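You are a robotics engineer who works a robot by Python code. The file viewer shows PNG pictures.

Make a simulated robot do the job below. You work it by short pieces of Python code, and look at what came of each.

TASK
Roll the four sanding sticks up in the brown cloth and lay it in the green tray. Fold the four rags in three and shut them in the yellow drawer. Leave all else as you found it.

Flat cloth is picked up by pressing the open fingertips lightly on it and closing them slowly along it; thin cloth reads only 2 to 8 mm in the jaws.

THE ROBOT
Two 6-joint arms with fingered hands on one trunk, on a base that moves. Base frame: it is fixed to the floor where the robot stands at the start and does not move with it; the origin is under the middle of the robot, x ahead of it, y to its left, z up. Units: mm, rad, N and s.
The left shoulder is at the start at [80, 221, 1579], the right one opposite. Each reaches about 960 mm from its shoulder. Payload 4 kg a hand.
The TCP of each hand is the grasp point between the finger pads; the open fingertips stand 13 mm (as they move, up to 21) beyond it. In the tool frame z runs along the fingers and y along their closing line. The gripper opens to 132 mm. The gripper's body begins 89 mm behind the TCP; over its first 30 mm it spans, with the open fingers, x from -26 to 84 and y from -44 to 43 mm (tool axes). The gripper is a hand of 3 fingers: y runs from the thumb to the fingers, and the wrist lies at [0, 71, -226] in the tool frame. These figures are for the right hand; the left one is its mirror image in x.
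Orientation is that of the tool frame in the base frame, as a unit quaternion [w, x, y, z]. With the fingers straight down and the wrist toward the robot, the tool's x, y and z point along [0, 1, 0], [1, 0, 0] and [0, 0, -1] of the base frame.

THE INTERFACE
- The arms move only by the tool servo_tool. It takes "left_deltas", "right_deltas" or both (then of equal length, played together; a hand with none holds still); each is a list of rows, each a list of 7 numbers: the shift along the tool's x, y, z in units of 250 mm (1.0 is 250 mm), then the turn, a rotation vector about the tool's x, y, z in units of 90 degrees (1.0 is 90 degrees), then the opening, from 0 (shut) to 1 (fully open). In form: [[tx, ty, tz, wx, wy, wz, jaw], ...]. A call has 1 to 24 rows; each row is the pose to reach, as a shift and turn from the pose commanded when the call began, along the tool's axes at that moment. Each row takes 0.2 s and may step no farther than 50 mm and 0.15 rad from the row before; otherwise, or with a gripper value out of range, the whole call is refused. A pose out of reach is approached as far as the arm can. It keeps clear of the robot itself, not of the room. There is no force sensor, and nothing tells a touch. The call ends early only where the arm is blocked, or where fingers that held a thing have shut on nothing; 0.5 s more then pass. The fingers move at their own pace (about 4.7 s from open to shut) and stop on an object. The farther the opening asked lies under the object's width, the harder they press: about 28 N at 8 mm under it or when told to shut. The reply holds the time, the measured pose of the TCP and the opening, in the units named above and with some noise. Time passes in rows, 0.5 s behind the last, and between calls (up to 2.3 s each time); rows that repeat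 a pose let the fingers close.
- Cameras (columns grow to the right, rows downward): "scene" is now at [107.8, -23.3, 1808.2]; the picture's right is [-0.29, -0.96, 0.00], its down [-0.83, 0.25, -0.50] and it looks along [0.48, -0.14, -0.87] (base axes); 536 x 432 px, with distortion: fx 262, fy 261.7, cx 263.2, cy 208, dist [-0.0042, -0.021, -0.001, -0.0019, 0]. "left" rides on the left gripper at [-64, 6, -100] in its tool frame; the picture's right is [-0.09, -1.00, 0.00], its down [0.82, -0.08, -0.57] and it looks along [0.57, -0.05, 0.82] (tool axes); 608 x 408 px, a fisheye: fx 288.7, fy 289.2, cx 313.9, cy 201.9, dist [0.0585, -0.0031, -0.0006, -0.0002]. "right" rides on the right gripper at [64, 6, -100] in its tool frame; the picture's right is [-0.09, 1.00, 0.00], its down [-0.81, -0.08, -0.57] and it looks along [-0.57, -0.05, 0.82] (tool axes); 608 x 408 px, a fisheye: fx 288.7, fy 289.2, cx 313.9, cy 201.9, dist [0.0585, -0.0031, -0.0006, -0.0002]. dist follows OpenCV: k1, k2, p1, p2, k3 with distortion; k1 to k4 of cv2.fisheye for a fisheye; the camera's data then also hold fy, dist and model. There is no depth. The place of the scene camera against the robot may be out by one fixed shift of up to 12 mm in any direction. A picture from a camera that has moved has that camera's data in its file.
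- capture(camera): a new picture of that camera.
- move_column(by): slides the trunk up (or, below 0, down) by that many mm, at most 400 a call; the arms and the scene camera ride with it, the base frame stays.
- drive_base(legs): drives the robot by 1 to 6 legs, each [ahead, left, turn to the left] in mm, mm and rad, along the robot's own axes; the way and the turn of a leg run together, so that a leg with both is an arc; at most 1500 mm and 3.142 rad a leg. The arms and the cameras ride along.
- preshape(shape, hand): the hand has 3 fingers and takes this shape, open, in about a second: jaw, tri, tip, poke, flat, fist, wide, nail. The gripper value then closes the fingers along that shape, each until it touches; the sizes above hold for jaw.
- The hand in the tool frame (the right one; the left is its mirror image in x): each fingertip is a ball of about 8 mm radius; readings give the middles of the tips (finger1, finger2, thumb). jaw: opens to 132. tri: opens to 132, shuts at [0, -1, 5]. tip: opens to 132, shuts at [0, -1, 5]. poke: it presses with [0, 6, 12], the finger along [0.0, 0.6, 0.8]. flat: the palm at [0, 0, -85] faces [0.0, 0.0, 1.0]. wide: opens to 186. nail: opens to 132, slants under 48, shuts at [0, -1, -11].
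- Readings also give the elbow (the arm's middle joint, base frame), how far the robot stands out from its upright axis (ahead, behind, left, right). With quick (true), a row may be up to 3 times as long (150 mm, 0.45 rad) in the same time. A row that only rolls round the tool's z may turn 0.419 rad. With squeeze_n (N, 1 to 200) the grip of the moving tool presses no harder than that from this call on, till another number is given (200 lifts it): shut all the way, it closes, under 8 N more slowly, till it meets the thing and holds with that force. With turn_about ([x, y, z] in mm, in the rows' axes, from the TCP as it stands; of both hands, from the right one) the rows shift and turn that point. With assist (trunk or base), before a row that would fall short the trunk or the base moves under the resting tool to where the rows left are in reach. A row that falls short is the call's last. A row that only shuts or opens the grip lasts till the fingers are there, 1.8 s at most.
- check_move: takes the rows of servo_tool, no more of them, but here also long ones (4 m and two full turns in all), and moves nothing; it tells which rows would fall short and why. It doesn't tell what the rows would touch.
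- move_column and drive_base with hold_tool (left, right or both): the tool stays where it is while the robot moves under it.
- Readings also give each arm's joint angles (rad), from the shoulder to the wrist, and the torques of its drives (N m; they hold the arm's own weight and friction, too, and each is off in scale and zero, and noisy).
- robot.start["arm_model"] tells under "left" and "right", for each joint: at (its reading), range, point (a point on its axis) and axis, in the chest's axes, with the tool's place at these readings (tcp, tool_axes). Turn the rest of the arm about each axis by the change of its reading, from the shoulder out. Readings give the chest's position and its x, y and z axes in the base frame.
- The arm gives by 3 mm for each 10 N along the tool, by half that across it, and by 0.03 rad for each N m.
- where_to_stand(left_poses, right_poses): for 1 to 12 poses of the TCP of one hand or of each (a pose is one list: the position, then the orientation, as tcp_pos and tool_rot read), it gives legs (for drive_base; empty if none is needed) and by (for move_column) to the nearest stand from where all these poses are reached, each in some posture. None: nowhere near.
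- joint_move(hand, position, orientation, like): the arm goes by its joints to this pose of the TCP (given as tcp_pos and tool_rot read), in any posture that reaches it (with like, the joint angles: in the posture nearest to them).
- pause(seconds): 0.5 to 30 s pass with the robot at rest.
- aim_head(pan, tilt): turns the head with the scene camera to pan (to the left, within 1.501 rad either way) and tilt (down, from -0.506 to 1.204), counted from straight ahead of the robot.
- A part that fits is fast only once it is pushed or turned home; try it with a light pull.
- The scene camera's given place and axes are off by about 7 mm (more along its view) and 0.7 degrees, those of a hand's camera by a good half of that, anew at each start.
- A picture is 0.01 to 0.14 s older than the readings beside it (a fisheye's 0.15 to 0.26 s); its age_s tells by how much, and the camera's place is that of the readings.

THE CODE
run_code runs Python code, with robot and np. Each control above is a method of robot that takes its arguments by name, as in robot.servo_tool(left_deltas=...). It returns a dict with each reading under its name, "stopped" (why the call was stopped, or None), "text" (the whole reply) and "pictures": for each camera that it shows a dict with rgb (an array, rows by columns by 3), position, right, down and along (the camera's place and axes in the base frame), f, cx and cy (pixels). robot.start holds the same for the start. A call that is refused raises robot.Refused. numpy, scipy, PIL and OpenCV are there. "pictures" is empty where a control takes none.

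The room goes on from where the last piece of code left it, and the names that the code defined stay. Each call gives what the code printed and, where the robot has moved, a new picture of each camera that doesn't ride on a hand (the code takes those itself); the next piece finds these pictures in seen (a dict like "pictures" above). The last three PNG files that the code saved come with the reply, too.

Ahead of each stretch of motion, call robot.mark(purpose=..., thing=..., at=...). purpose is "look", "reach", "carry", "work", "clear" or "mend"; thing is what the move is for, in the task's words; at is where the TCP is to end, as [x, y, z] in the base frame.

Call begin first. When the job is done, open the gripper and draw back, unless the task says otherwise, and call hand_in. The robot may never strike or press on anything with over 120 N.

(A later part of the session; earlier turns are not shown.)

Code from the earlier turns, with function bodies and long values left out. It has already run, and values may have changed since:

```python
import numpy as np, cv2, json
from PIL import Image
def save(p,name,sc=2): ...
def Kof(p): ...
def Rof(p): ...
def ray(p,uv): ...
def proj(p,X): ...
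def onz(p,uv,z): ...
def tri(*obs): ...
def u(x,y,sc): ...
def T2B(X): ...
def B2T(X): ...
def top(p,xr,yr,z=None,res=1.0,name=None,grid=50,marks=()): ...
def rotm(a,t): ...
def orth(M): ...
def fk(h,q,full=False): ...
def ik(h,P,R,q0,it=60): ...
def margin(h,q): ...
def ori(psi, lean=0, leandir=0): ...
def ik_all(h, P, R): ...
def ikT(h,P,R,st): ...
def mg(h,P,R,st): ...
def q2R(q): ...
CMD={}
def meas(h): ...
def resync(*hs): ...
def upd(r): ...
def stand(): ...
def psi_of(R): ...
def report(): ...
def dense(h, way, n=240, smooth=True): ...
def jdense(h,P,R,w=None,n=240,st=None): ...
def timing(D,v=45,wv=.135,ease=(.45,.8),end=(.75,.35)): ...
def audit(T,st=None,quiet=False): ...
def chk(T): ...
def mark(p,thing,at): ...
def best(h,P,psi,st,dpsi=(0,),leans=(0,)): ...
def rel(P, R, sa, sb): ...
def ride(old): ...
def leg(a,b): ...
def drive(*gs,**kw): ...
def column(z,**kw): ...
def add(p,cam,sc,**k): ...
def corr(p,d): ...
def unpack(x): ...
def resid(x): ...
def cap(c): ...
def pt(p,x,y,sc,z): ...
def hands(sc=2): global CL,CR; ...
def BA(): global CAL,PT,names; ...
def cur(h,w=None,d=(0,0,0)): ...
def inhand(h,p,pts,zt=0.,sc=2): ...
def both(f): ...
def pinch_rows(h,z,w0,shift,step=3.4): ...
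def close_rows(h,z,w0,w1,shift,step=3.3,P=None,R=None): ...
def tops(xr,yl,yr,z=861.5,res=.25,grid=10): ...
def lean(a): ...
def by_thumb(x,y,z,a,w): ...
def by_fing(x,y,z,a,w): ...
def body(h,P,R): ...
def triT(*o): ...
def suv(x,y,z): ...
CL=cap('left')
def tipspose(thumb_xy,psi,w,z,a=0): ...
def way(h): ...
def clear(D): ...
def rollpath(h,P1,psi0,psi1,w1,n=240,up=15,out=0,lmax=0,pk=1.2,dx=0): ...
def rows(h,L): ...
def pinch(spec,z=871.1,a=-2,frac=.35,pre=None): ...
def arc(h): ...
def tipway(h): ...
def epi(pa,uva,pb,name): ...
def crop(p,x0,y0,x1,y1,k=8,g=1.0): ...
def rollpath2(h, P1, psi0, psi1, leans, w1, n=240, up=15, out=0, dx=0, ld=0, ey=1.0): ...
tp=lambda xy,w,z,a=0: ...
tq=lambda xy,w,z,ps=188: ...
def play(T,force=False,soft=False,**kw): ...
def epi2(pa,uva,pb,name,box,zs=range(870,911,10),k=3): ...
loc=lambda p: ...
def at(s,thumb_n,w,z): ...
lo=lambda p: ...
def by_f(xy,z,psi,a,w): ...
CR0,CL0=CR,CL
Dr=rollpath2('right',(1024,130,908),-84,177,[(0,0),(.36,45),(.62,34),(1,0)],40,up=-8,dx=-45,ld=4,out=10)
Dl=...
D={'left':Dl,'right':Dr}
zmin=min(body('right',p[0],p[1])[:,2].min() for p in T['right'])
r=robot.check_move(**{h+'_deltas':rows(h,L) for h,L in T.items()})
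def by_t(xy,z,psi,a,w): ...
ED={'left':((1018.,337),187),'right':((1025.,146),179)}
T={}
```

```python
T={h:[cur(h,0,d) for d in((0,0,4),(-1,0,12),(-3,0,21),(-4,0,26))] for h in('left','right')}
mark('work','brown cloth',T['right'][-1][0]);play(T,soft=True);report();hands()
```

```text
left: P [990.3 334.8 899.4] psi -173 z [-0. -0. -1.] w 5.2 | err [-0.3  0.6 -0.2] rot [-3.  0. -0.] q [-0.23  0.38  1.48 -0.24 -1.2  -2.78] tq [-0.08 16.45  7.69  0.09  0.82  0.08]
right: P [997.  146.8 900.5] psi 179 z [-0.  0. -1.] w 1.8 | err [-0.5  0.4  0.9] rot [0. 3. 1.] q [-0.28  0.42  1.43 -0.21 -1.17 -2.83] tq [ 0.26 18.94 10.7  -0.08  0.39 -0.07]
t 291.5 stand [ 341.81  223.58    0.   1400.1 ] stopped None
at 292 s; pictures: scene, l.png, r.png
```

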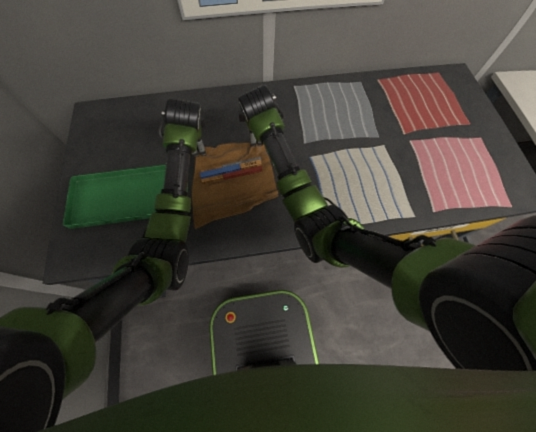

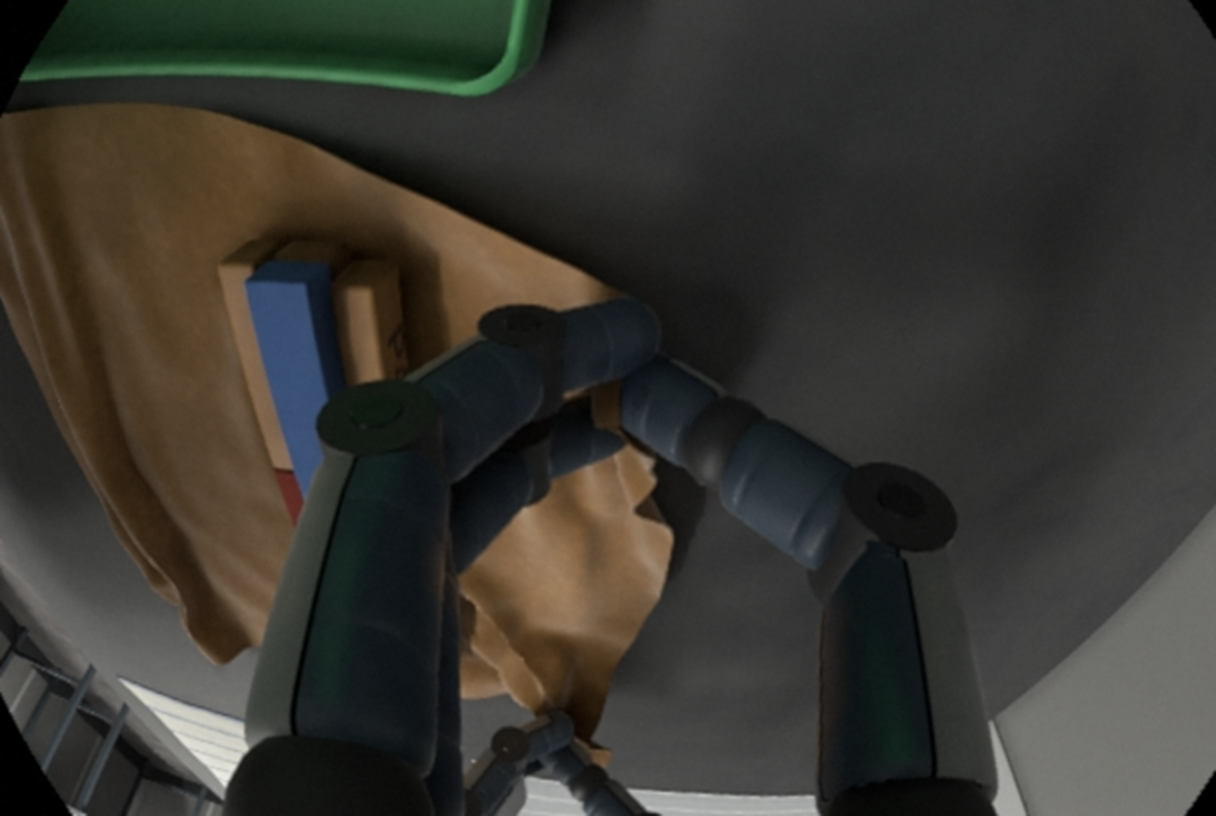

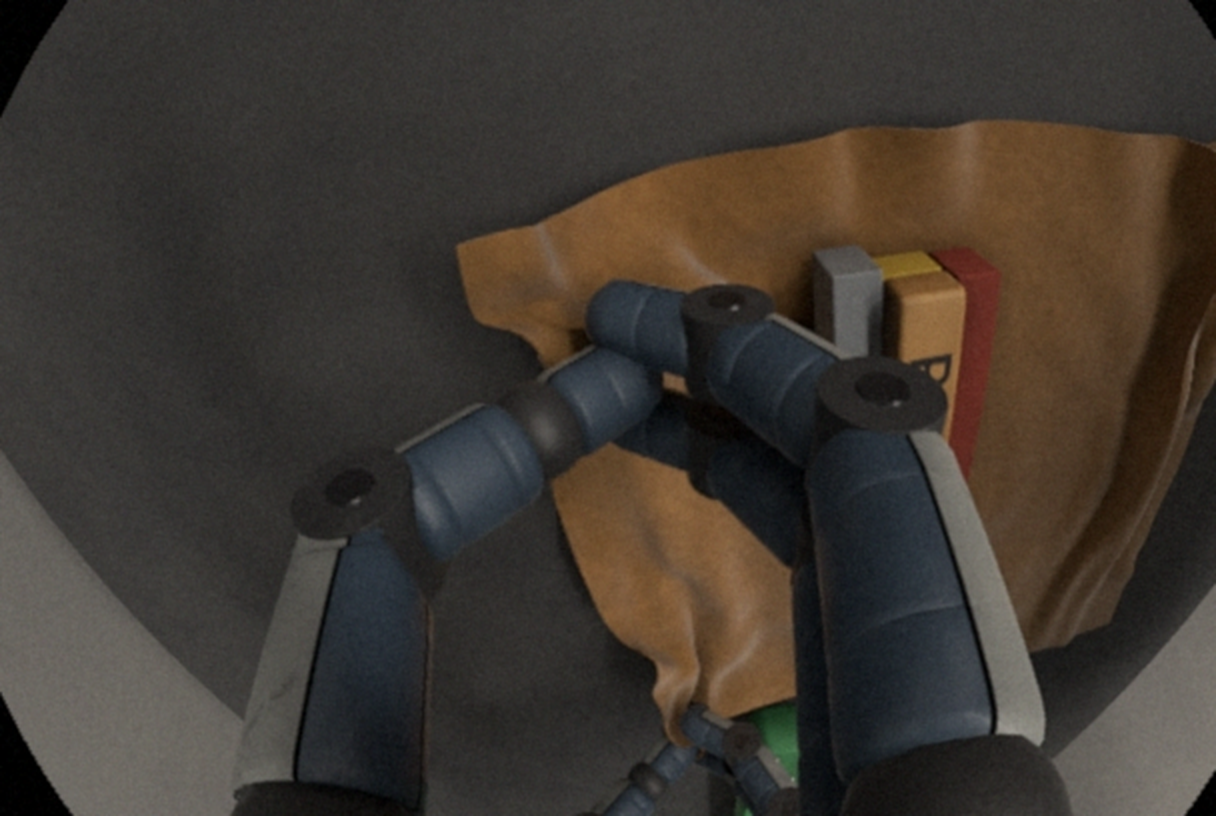

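```python
D={'left':dense('left',[([980,333,918],None,0,1),([962,330,936],None,0,2)]),
   'right':dense('right',[([998,147,901],None,16,.7),([1003,160,915],ori(182),28,1.4),([1008,190,914],ori(185),40,2)])}
T=timing(D,v=13,ease=(.5,),end=(.6,));audit(T);mark('mend','brown cloth',T['right'][-1][0]);play(T,soft=True);report();hands()
```

```text
left 7 rows; margin 0.22 at 6 [-0.26  0.34  1.64 -0.25 -1.33 -2.79] max joint step 0.04 elbow min 1.48
right 7 rows; margin 0.12 at 4 [-0.31  0.47  1.38 -0.17 -1.17 -2.88] max joint step 0.02 elbow min 1.34
left: P [961.7 330.  935.8] psi -173 z [-0. -0. -1.] w 4.9 | err [-0.3  0.  -0.2] rot [-3.  0. -1.] q [-0.26  0.33  1.66 -0.25 -1.33 -2.79] tq [ 0.17 15.5   7.28 -0.1   0.61 -0.03]
right: P [1007.4  189.8  914.5] psi -175 z [-0.   -0.01 -1.  ] w 40.3 | err [-0.6 -0.2  0.5] rot [-6.  0. -1.] q [-0.34  0.48  1.36 -0.18 -1.17 -2.88] tq [-0.39 20.45 10.12  0.    0.39 -0.04]
t 294.7 stand [ 341.95  223.75    0.   1400.1 ] stopped None
at 296 s; pictures: scene, l.png, r.png
```

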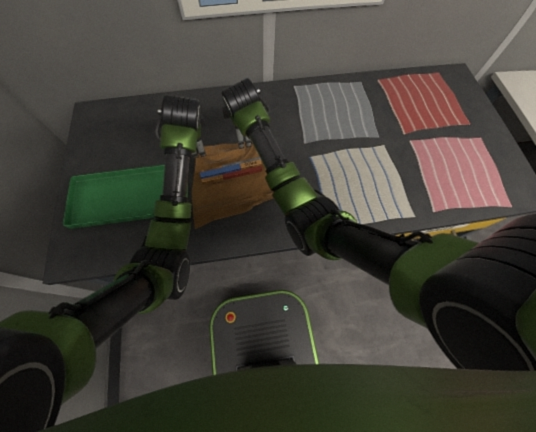

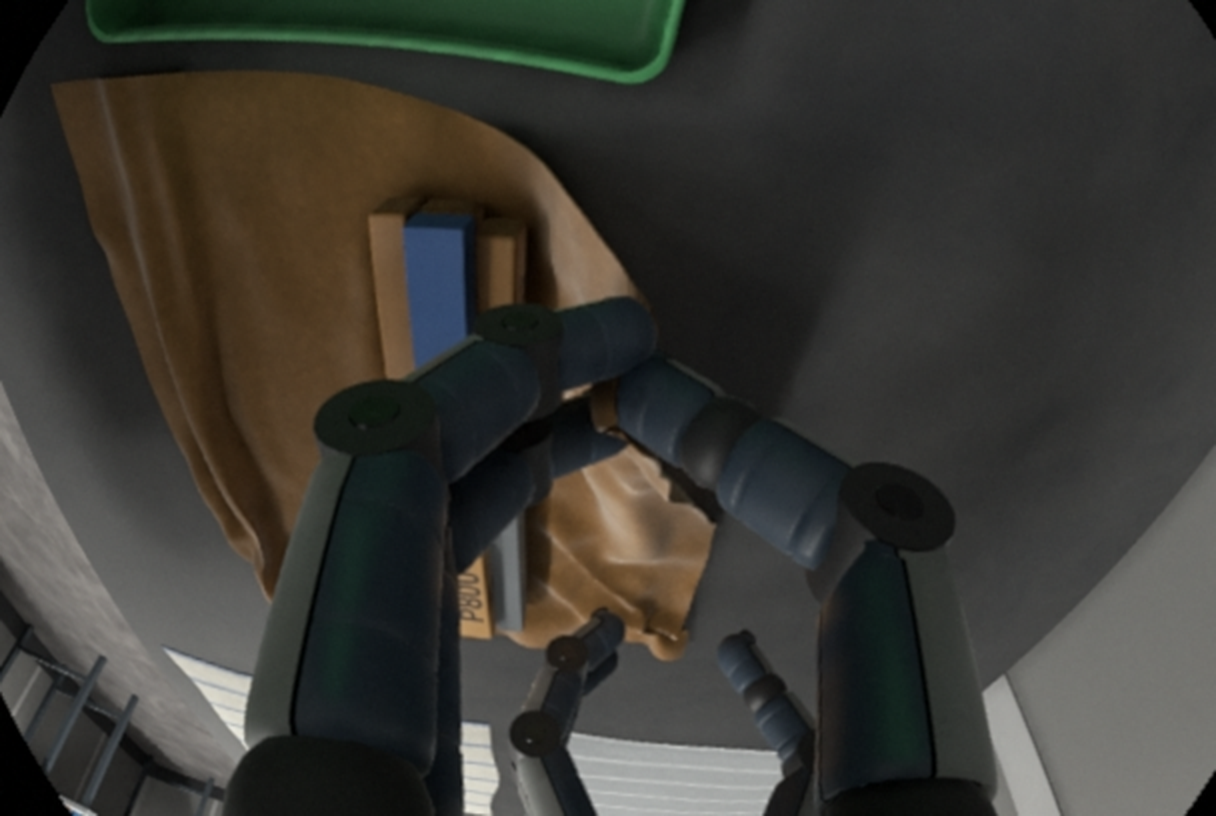

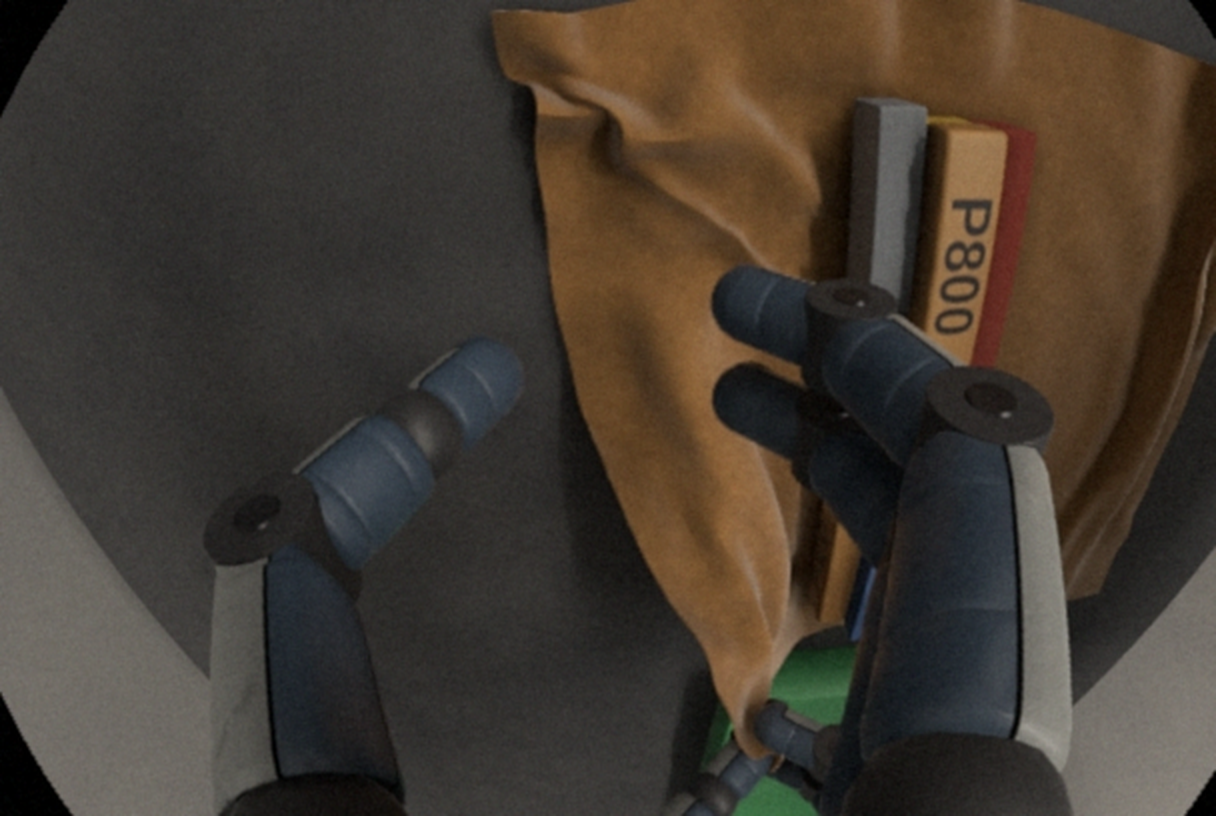

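```python
pts=[(537,130),(547,245),(562,340),(587,430),(620,510),(665,595)]
epi2(CR,pts,CL,'e.png',(600,440,800,680),zs=range(860,911,10),k=5)
for p in pts: print(p,[np.round(pt(CR,*p,2,z)[:2]).tolist() for z in(865,875,885,895)])
```

```text
(537, 130) [[1029.0, 149.0], [1027.0, 147.0], [1026.0, 146.0], [1024.0, 144.0]]
(547, 245) [[1028.0, 180.0], [1027.0, 176.0], [1025.0, 173.0], [1024.0, 169.0]]
(562, 340) [[1026.0, 209.0], [1025.0, 204.0], [1023.0, 198.0], [1022.0, 193.0]]
(587, 430) [[1020.0, 243.0], [1019.0, 235.0], [1018.0, 227.0], [1017.0, 220.0]]
(620, 510) [[1010.0, 280.0], [1010.0, 270.0], [1009.0, 260.0], [1009.0, 249.0]]
(665, 595) [[992.0, 332.0], [993.0, 319.0], [993.0, 305.0], [994.0, 291.0]]
at 296 s; pictures: e.png
```

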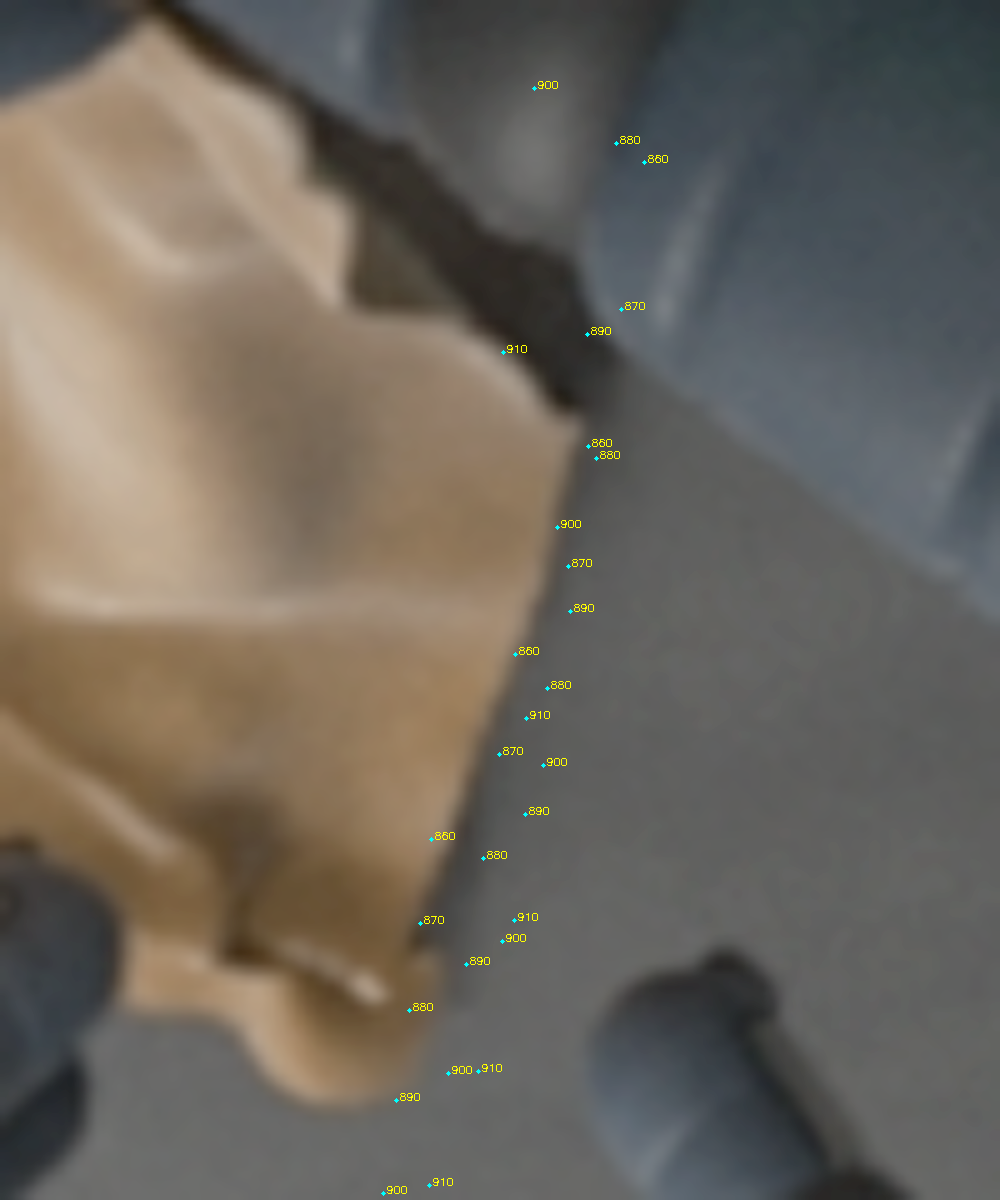

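```python
D={'left':dense('left',[([935,330,944],None,0,1),([905,330,934],None,0,2),([886,330,912],None,0,3)])}
T=timing(D,v=16,ease=(.5,),end=(.6,.3));audit(T);mark('work','brown cloth',T['left'][-1][0]);CR0,CL0=CR,CL;play(T);report();hands()
P=cap('scene');top(P,(720,1080),(50,450),z=872,res=0.5,name='t.png',grid=50)
```

```text
left 8 rows; margin 0.22 at 0 [-0.26  0.33  1.67 -0.25 -1.34 -2.79] max joint step 0.06 elbow min 1.67
left: P [886.6 330.5 912.8] psi -173 z [ 0.  0. -1.] w 4.9 | err [0.6 0.5 0.8] rot [ 0.  0. -0.] q [-0.3   0.13  1.86 -0.27 -1.35 -2.75] tq [-0.15 11.11  7.02 -0.17  0.63  0.05]
right: P [1007.6  190.   915.1] psi -175 z [-0. -0. -1.] w 40.3 | err [-0.4 -0.   1.1] rot [-3.  0. -1.] q [-0.34  0.48  1.36 -0.18 -1.17 -2.88] tq [ 0.14 20.06 10.02 -0.16  0.44 -0.05]
t 298.1 stand [ 341.54  223.73    0.   1400.1 ] stopped None
at 300 s; pictures: scene, l.png, r.png, t.png
```

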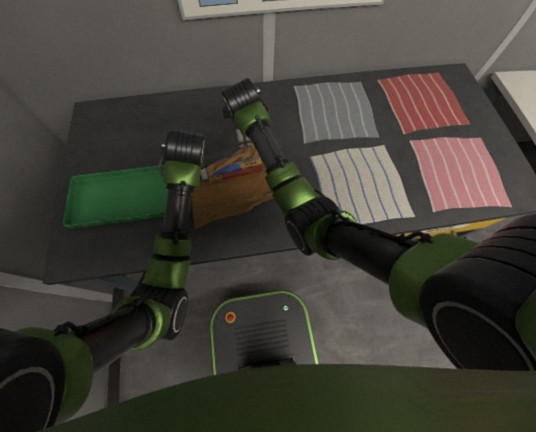

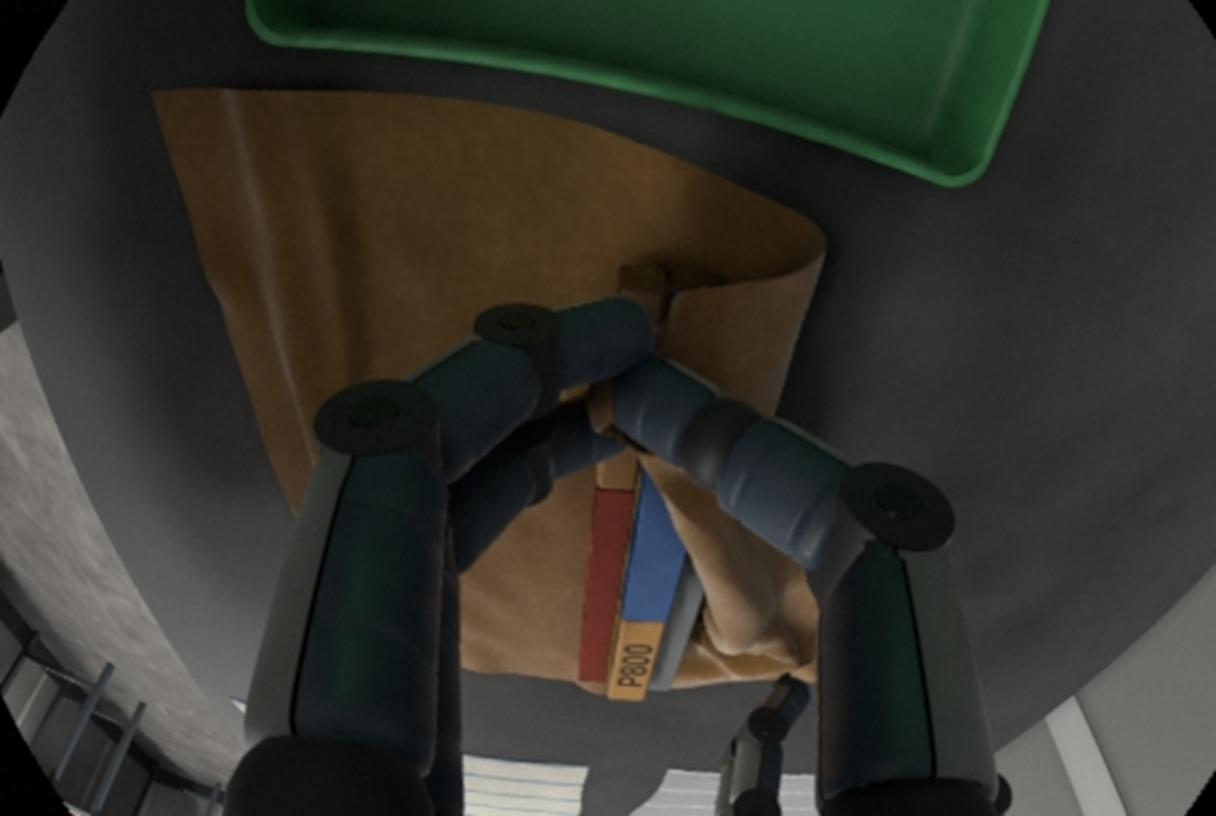

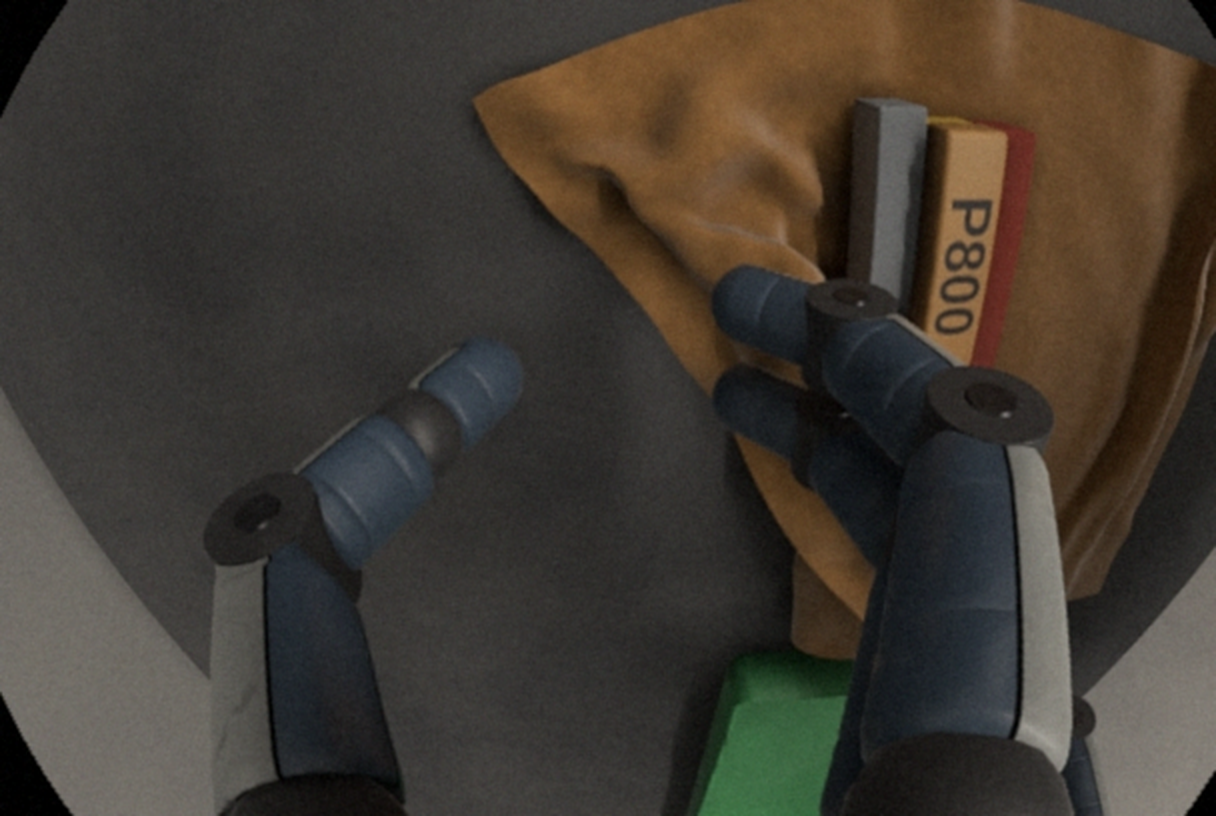

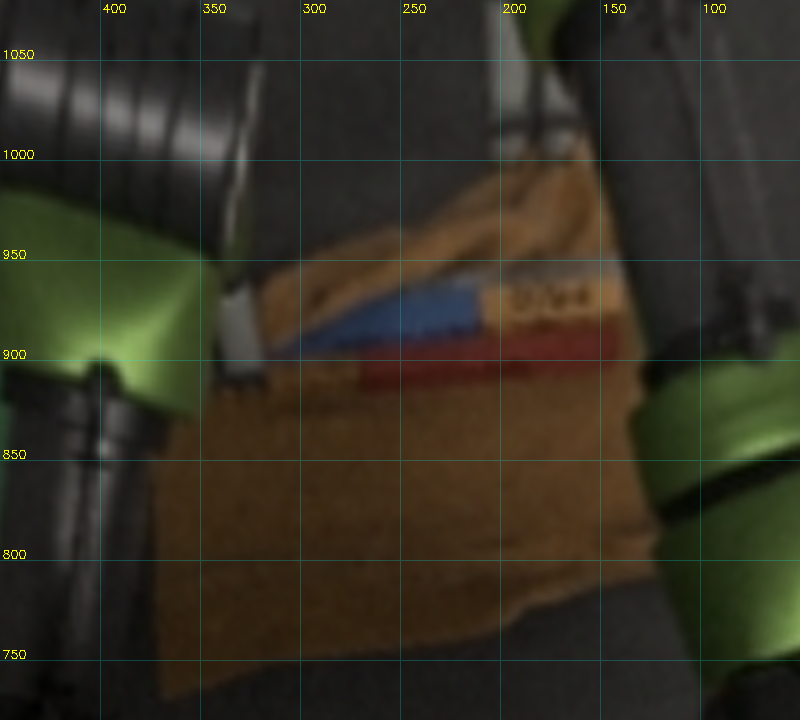

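```python
pts=[(530,190),(585,243),(640,310),(700,385),(745,465),(800,555)]
for p in pts: print(p,[np.round(pt(CR,*p,2,z)[:2]).tolist() for z in(865,875,885,895)])
im=cv2.resize(P['rgb'][135:185,195:285],None,fx=12,fy=12,interpolation=cv2.INTER_CUBIC);im=((im/255.)**.7*255).astype(np.uint8)
for uv in pts:
    for z,c in((863,(0,255,255)),(875,(0,255,0)),(887,(255,0,255)),(899,(255,255,255))):
        q=(proj(P,onz(CR,u(*uv,2),z))[0]+.5-[195,135])*12;cv2.circle(im,(int(q[0]),int(q[1])),3,c,-1)
Image.fromarray(im).save('e.png')
```

```text
(530, 190) [[1032.0, 164.0], [1030.0, 162.0], [1028.0, 160.0], [1026.0, 157.0]]
(585, 243) [[1018.0, 180.0], [1017.0, 176.0], [1016.0, 173.0], [1015.0, 169.0]]
(640, 310) [[1003.0, 200.0], [1003.0, 195.0], [1003.0, 190.0], [1003.0, 186.0]]
(700, 385) [[984.0, 226.0], [986.0, 219.0], [987.0, 213.0], [988.0, 206.0]]
(745, 465) [[966.0, 259.0], [969.0, 250.0], [971.0, 241.0], [974.0, 233.0]]
(800, 555) [[937.0, 308.0], [941.0, 296.0], [946.0, 284.0], [951.0, 272.0]]
at 300 s; pictures: e.png
```

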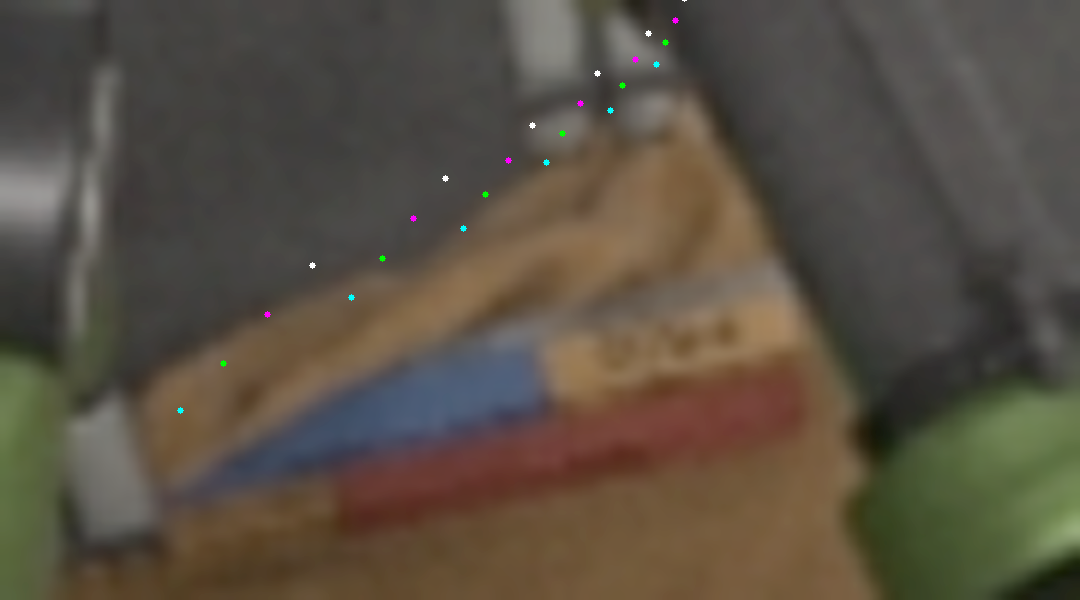

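```python
print(pt(CR,473,101,2,863))
T=pinch({'right':((1036,146),180,29)},z=871.2,a=-2,frac=-.4)
audit(T);mark('reach','brown cloth',T['right'][-1][0]);play(T,soft=True,squeeze_n=25);report()
h='right';play({h:[cur(h,0,d) for d in((0,0,4),(-1,0,12),(-4,0,22),(-7,0,28))]},soft=True);report();hands()
```

```text
[1045.06  140.42  863.  ]
right 15 rows; margin 0.13 at 0 [-0.32  0.48  1.33 -0.17 -1.14 -2.87] max joint step 0.03 elbow min 1.24
left: P [885.5 330.7 912. ] psi -173 z [ 0.  0. -1.] w 4.9 | err [-0.5  0.7  0. ] rot [ 0.  0. -1.] q [-0.3   0.13  1.87 -0.27 -1.35 -2.75] tq [ 0.31 11.56  7.21 -0.09  0.54  0.01]
right: P [1000.9  145.8  872.1] psi -180 z [-0.03  0.   -1.  ] w 4.2 | err [-0.5 -0.2  0.9] rot [ 3. -1.  2.] q [-0.27  0.44  1.32 -0.18 -1.11 -2.85] tq [-0.4  19.38  8.94 -0.15  0.35 -0.02]
t 304.2 stand [ 341.38  223.46    0.   1400.1 ] stopped None
left: P [885.6 330.7 912. ] psi -173 z [ 0.  0. -1.] w 4.9 | err [-0.4  0.7  0. ] rot [ 0.  0. -0.] q [-0.3   0.13  1.87 -0.27 -1.35 -2.75] tq [ 0.18 11.35  7.31 -0.12  0.55 -0.02]
right: P [994.3 145.9 900.1] psi -180 z [-0.03  0.   -1.  ] w 4.2 | err [-0.2 -0.1  0.9] rot [ 3. -1.  2.] q [-0.27  0.43  1.41 -0.18 -1.2  -2.86] tq [-0.26 19.4   9.83 -0.18  0.34 -0.01]
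t 305.9 stand [ 341.5   223.54    0.   1400.1 ] stopped None
at 307 s; pictures: scene, l.png, r.png
```

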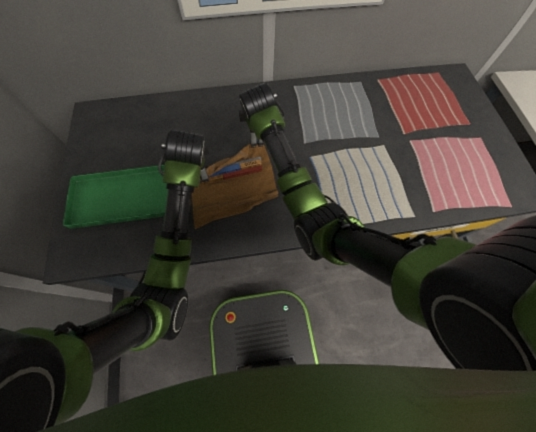

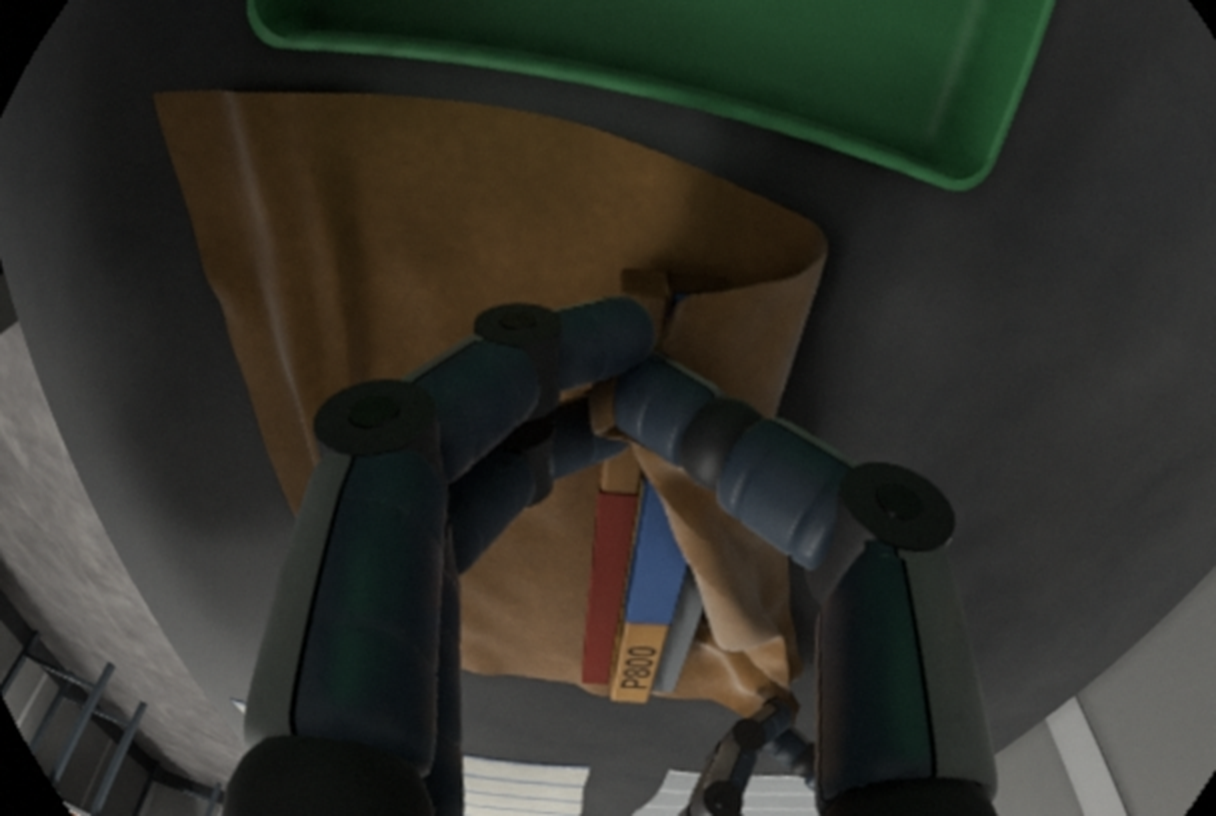

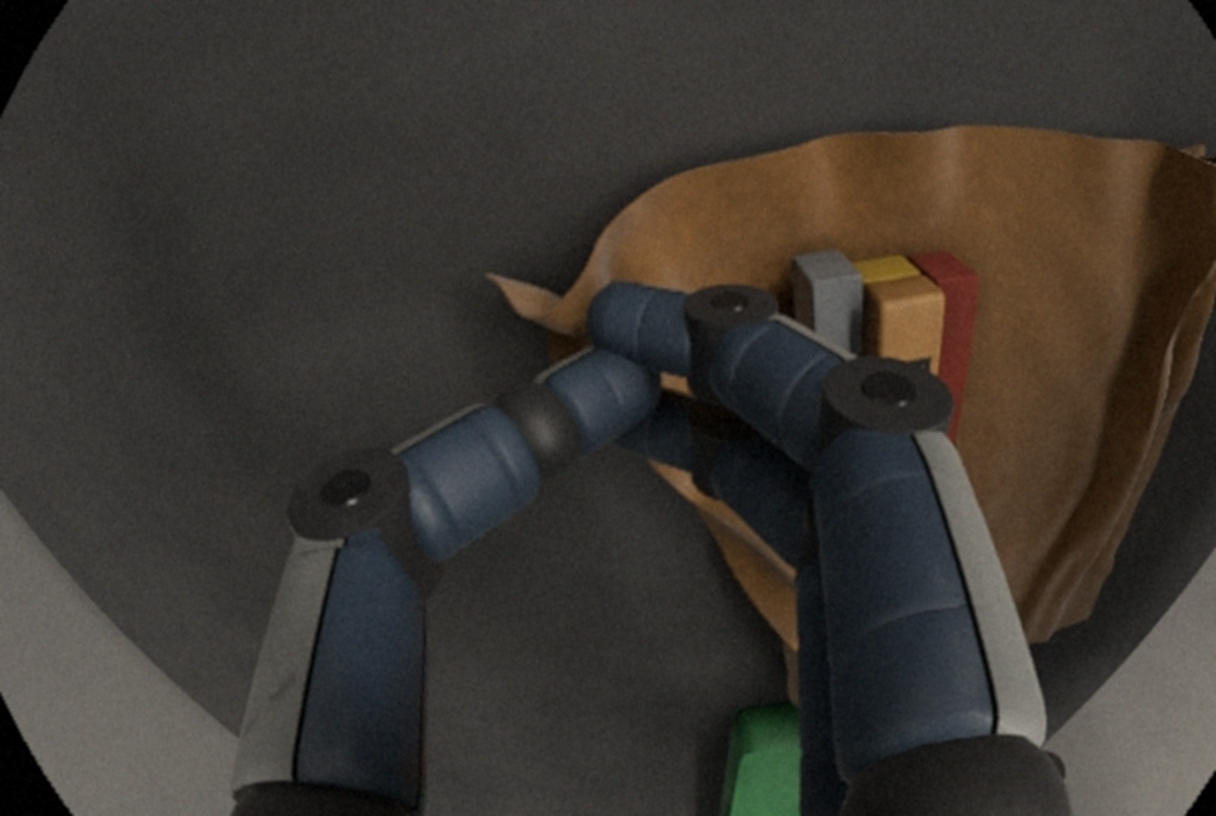

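```python
D={'left':dense('left',[([886,330,914],ori(187,12,7),0,2),([880,330,901],ori(187,34,7),0,4)]),
   'right':dense('right',[([976,140,926],ori(181,8,3),0,1),([948,132,938],ori(182,18,4),0,2),([920,126,928],ori(183,28,5),0,3),([903,124,903],ori(184,38,6),0,4)])}
T=timing(D,v=16,ease=(.5,),end=(.6,.3));audit(T);mark('work','brown cloth',T['right'][-1][0]);play(T);report();hands()
```

```text
left 10 rows; margin 0.26 at 0 [-0.31  0.12  1.86 -0.29 -1.32 -2.74] max joint step 0.15 elbow min 1.86
right 10 rows; margin 0.14 at 1 [-0.28  0.34  1.57 -0.2  -1.16 -2.86] max joint step 0.16 elbow min 1.45
STOPPED stopped in row 9 (right hand): the held thing left the tool; the commanded pose is now the measured one
left: P [882.4 330.4 904.6] psi -173 z [ 0.49  0.06 -0.87] w 4.9 | err [0. 0. 0.] rot [0. 0. 0.] q [-0.43 -0.15  1.96 -0.75 -0.81 -2.35] tq [ 0.09  5.94  8.27 -0.43  0.66  0.02]
right: P [909.  123.9 915.9] psi -177 z [ 0.55  0.06 -0.83] w 0.0 | err [0. 0. 0.] rot [0. 0. 0.] q [-0.33 -0.15  1.95 -0.47 -0.57 -2.64] tq [ 0.33  7.04 10.68 -0.41  0.7  -0.01]
t 309.4 stand [ 339.93  223.34    0.   1400.1 ] stopped stopped in row 9 (right hand): the held thing left the tool; the commanded pose is now the measured one
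Traceback (most recent call last):
  File "code122", line 3, in <module>
    T=timing(D,v=16,ease=(.5,),end=(.6,.3));audit(T);mark('work','brown cloth',T['right'][-1][0]);play(T);report();hands()
                                                                                                  ~~~~^^^
  File "code93", line 12, in play
    report();raise RuntimeError('stopped')
             ^^^^^^^^^^^^^^^^^^^^^^^^^^^^^
RuntimeError: stopped
at 310 s; pictures: scene
```

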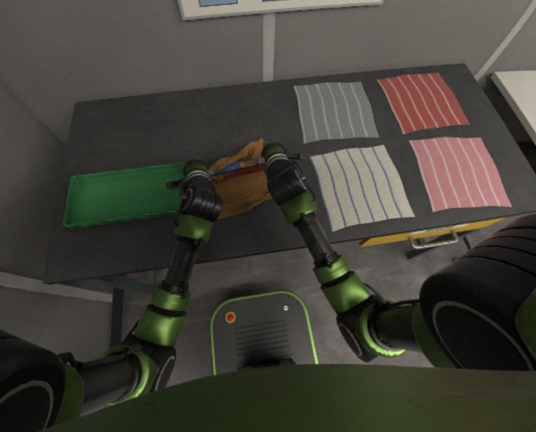

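```python
hands();P=cap('scene');top(P,(720,1080),(50,450),z=872,res=0.5,name='t.png',grid=50)
```

```text
at 314 s; pictures: l.png, r.png, t.png
```

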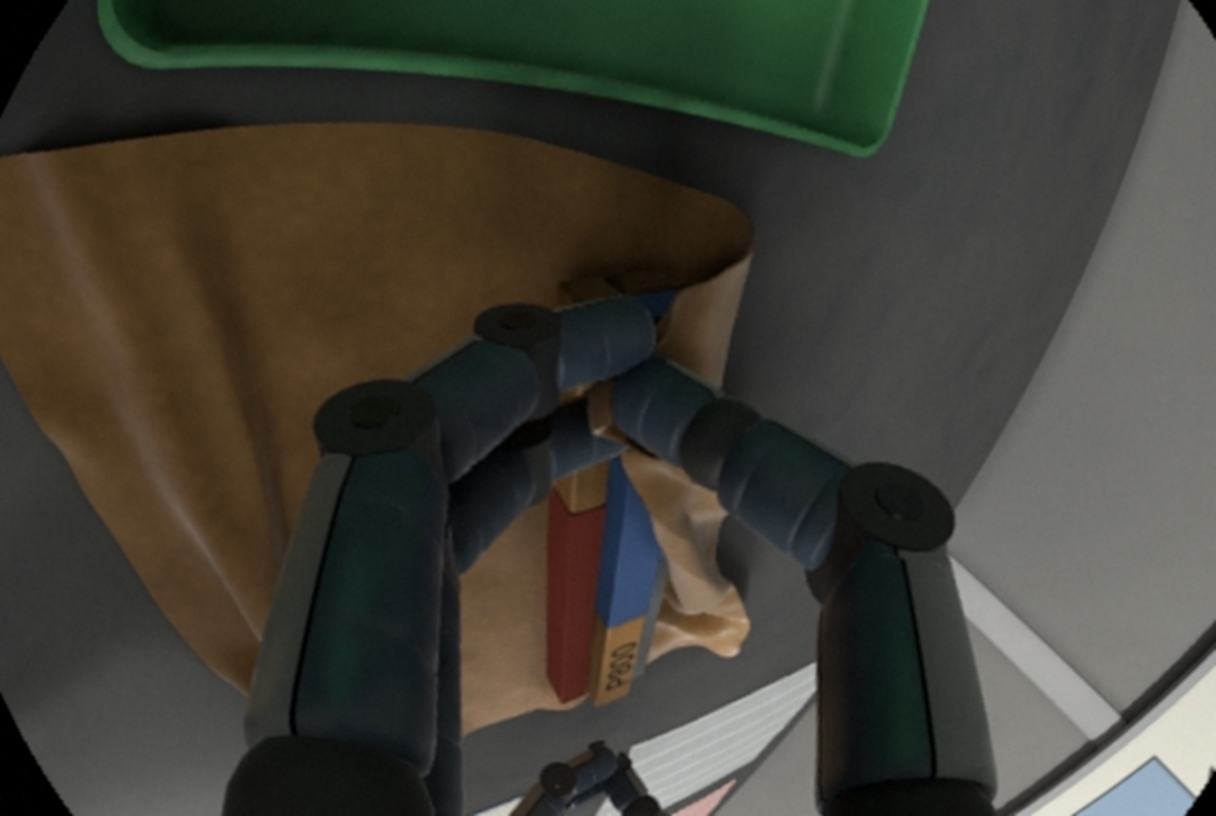

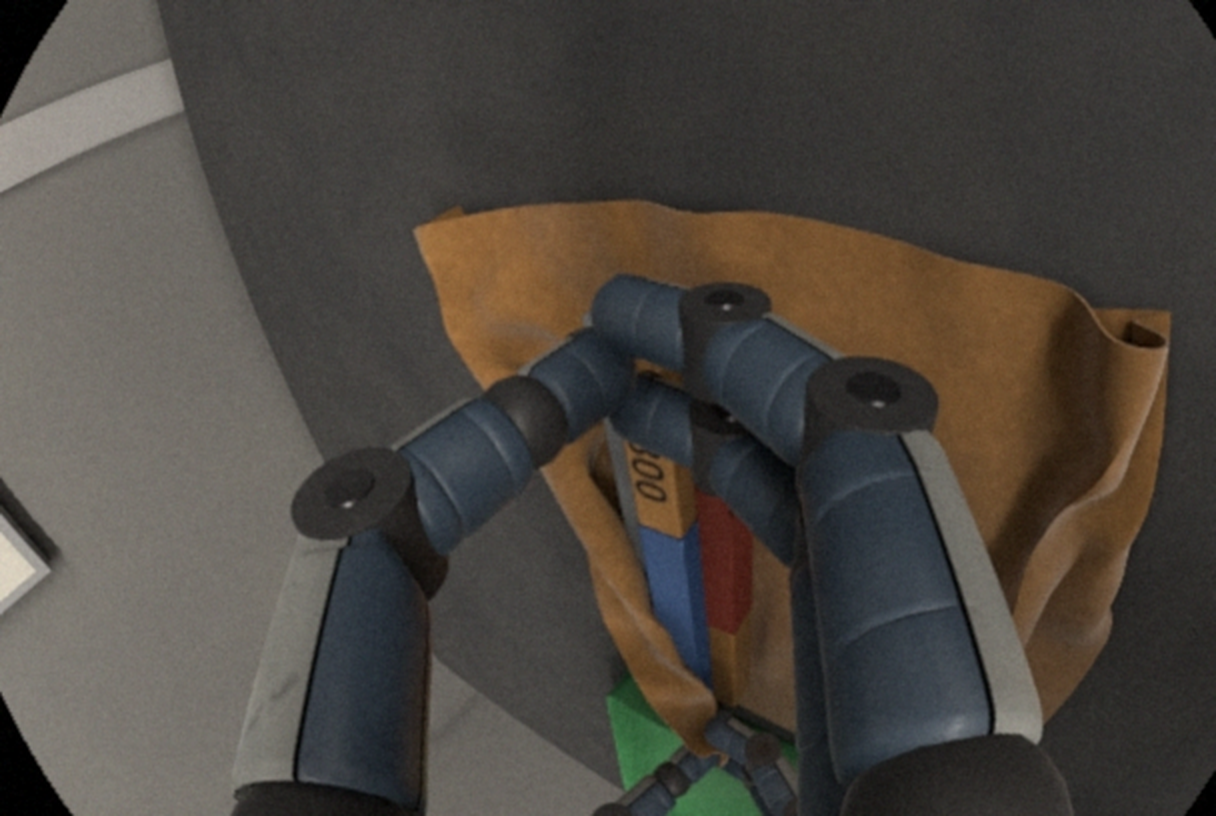

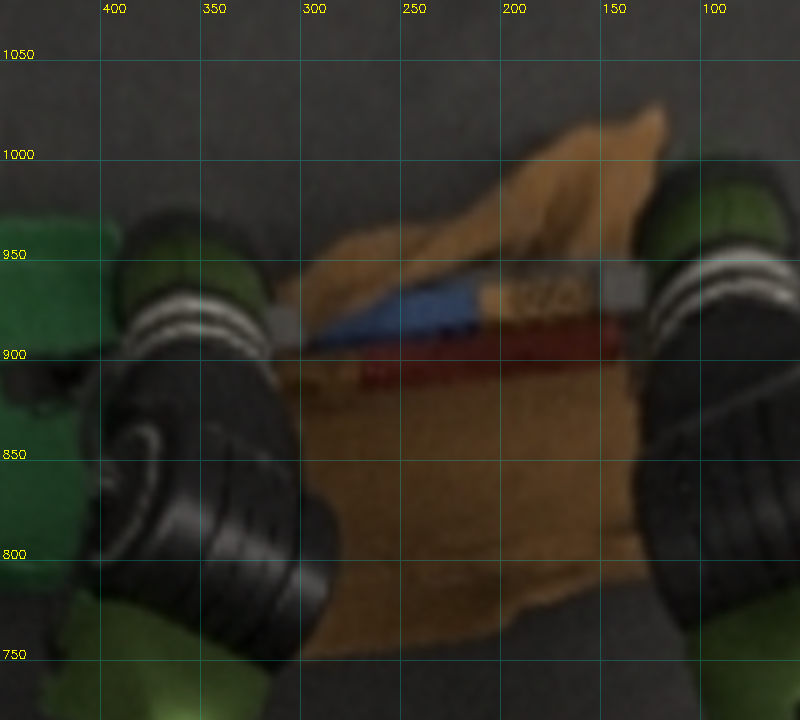

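```python
h='right';CR0,CL0=CR,CL
T=timing({h:dense(h,[([950,130,925],ori(182,18,4),22),([1002,140,910],ori(180),40)])},v=22,wv=.12,ease=(.6,),end=(.6,.3));audit(T)
mark('mend','brown cloth',T[h][-1][0]);play(T);report();hands()
top(CR,(900,1080),(60,300),z=868,res=.25,grid=10,name='t1.png')
print(triT((CR0,u(414,230,2)),(CL0,u(735,657,2))))
```

```text
right 7 rows; margin 0.13 at 5 [-0.26  0.4   1.47 -0.18 -1.17 -2.87] max joint step 0.16 elbow min 1.41
left: P [881.6 330.6 905. ] psi -173 z [ 0.49  0.06 -0.87] w 4.9 | err [-0.8  0.3  0.4] rot [0. 0. 0.] q [-0.43 -0.15  1.97 -0.75 -0.81 -2.35] tq [ 0.5   6.44  7.6  -0.3   0.75 -0.03]
right: P [1001.1  139.8  910.4] psi 180 z [-0.  0. -1.] w 39.5 | err [-0.9 -0.2  0.4] rot [ 3.  3. -1.] q [-0.26  0.43  1.44 -0.18 -1.19 -2.87] tq [ 0.58 18.84  9.7  -0.12  0.51  0.06]
t 316.4 stand [ 340.89  223.56    0.   1400.1 ] stopped None
(array([1012.4 ,  118.94,  885.2 ]), array([0.8, 0.8]))
at 316 s; pictures: scene, l.png, r.png, t1.png
```

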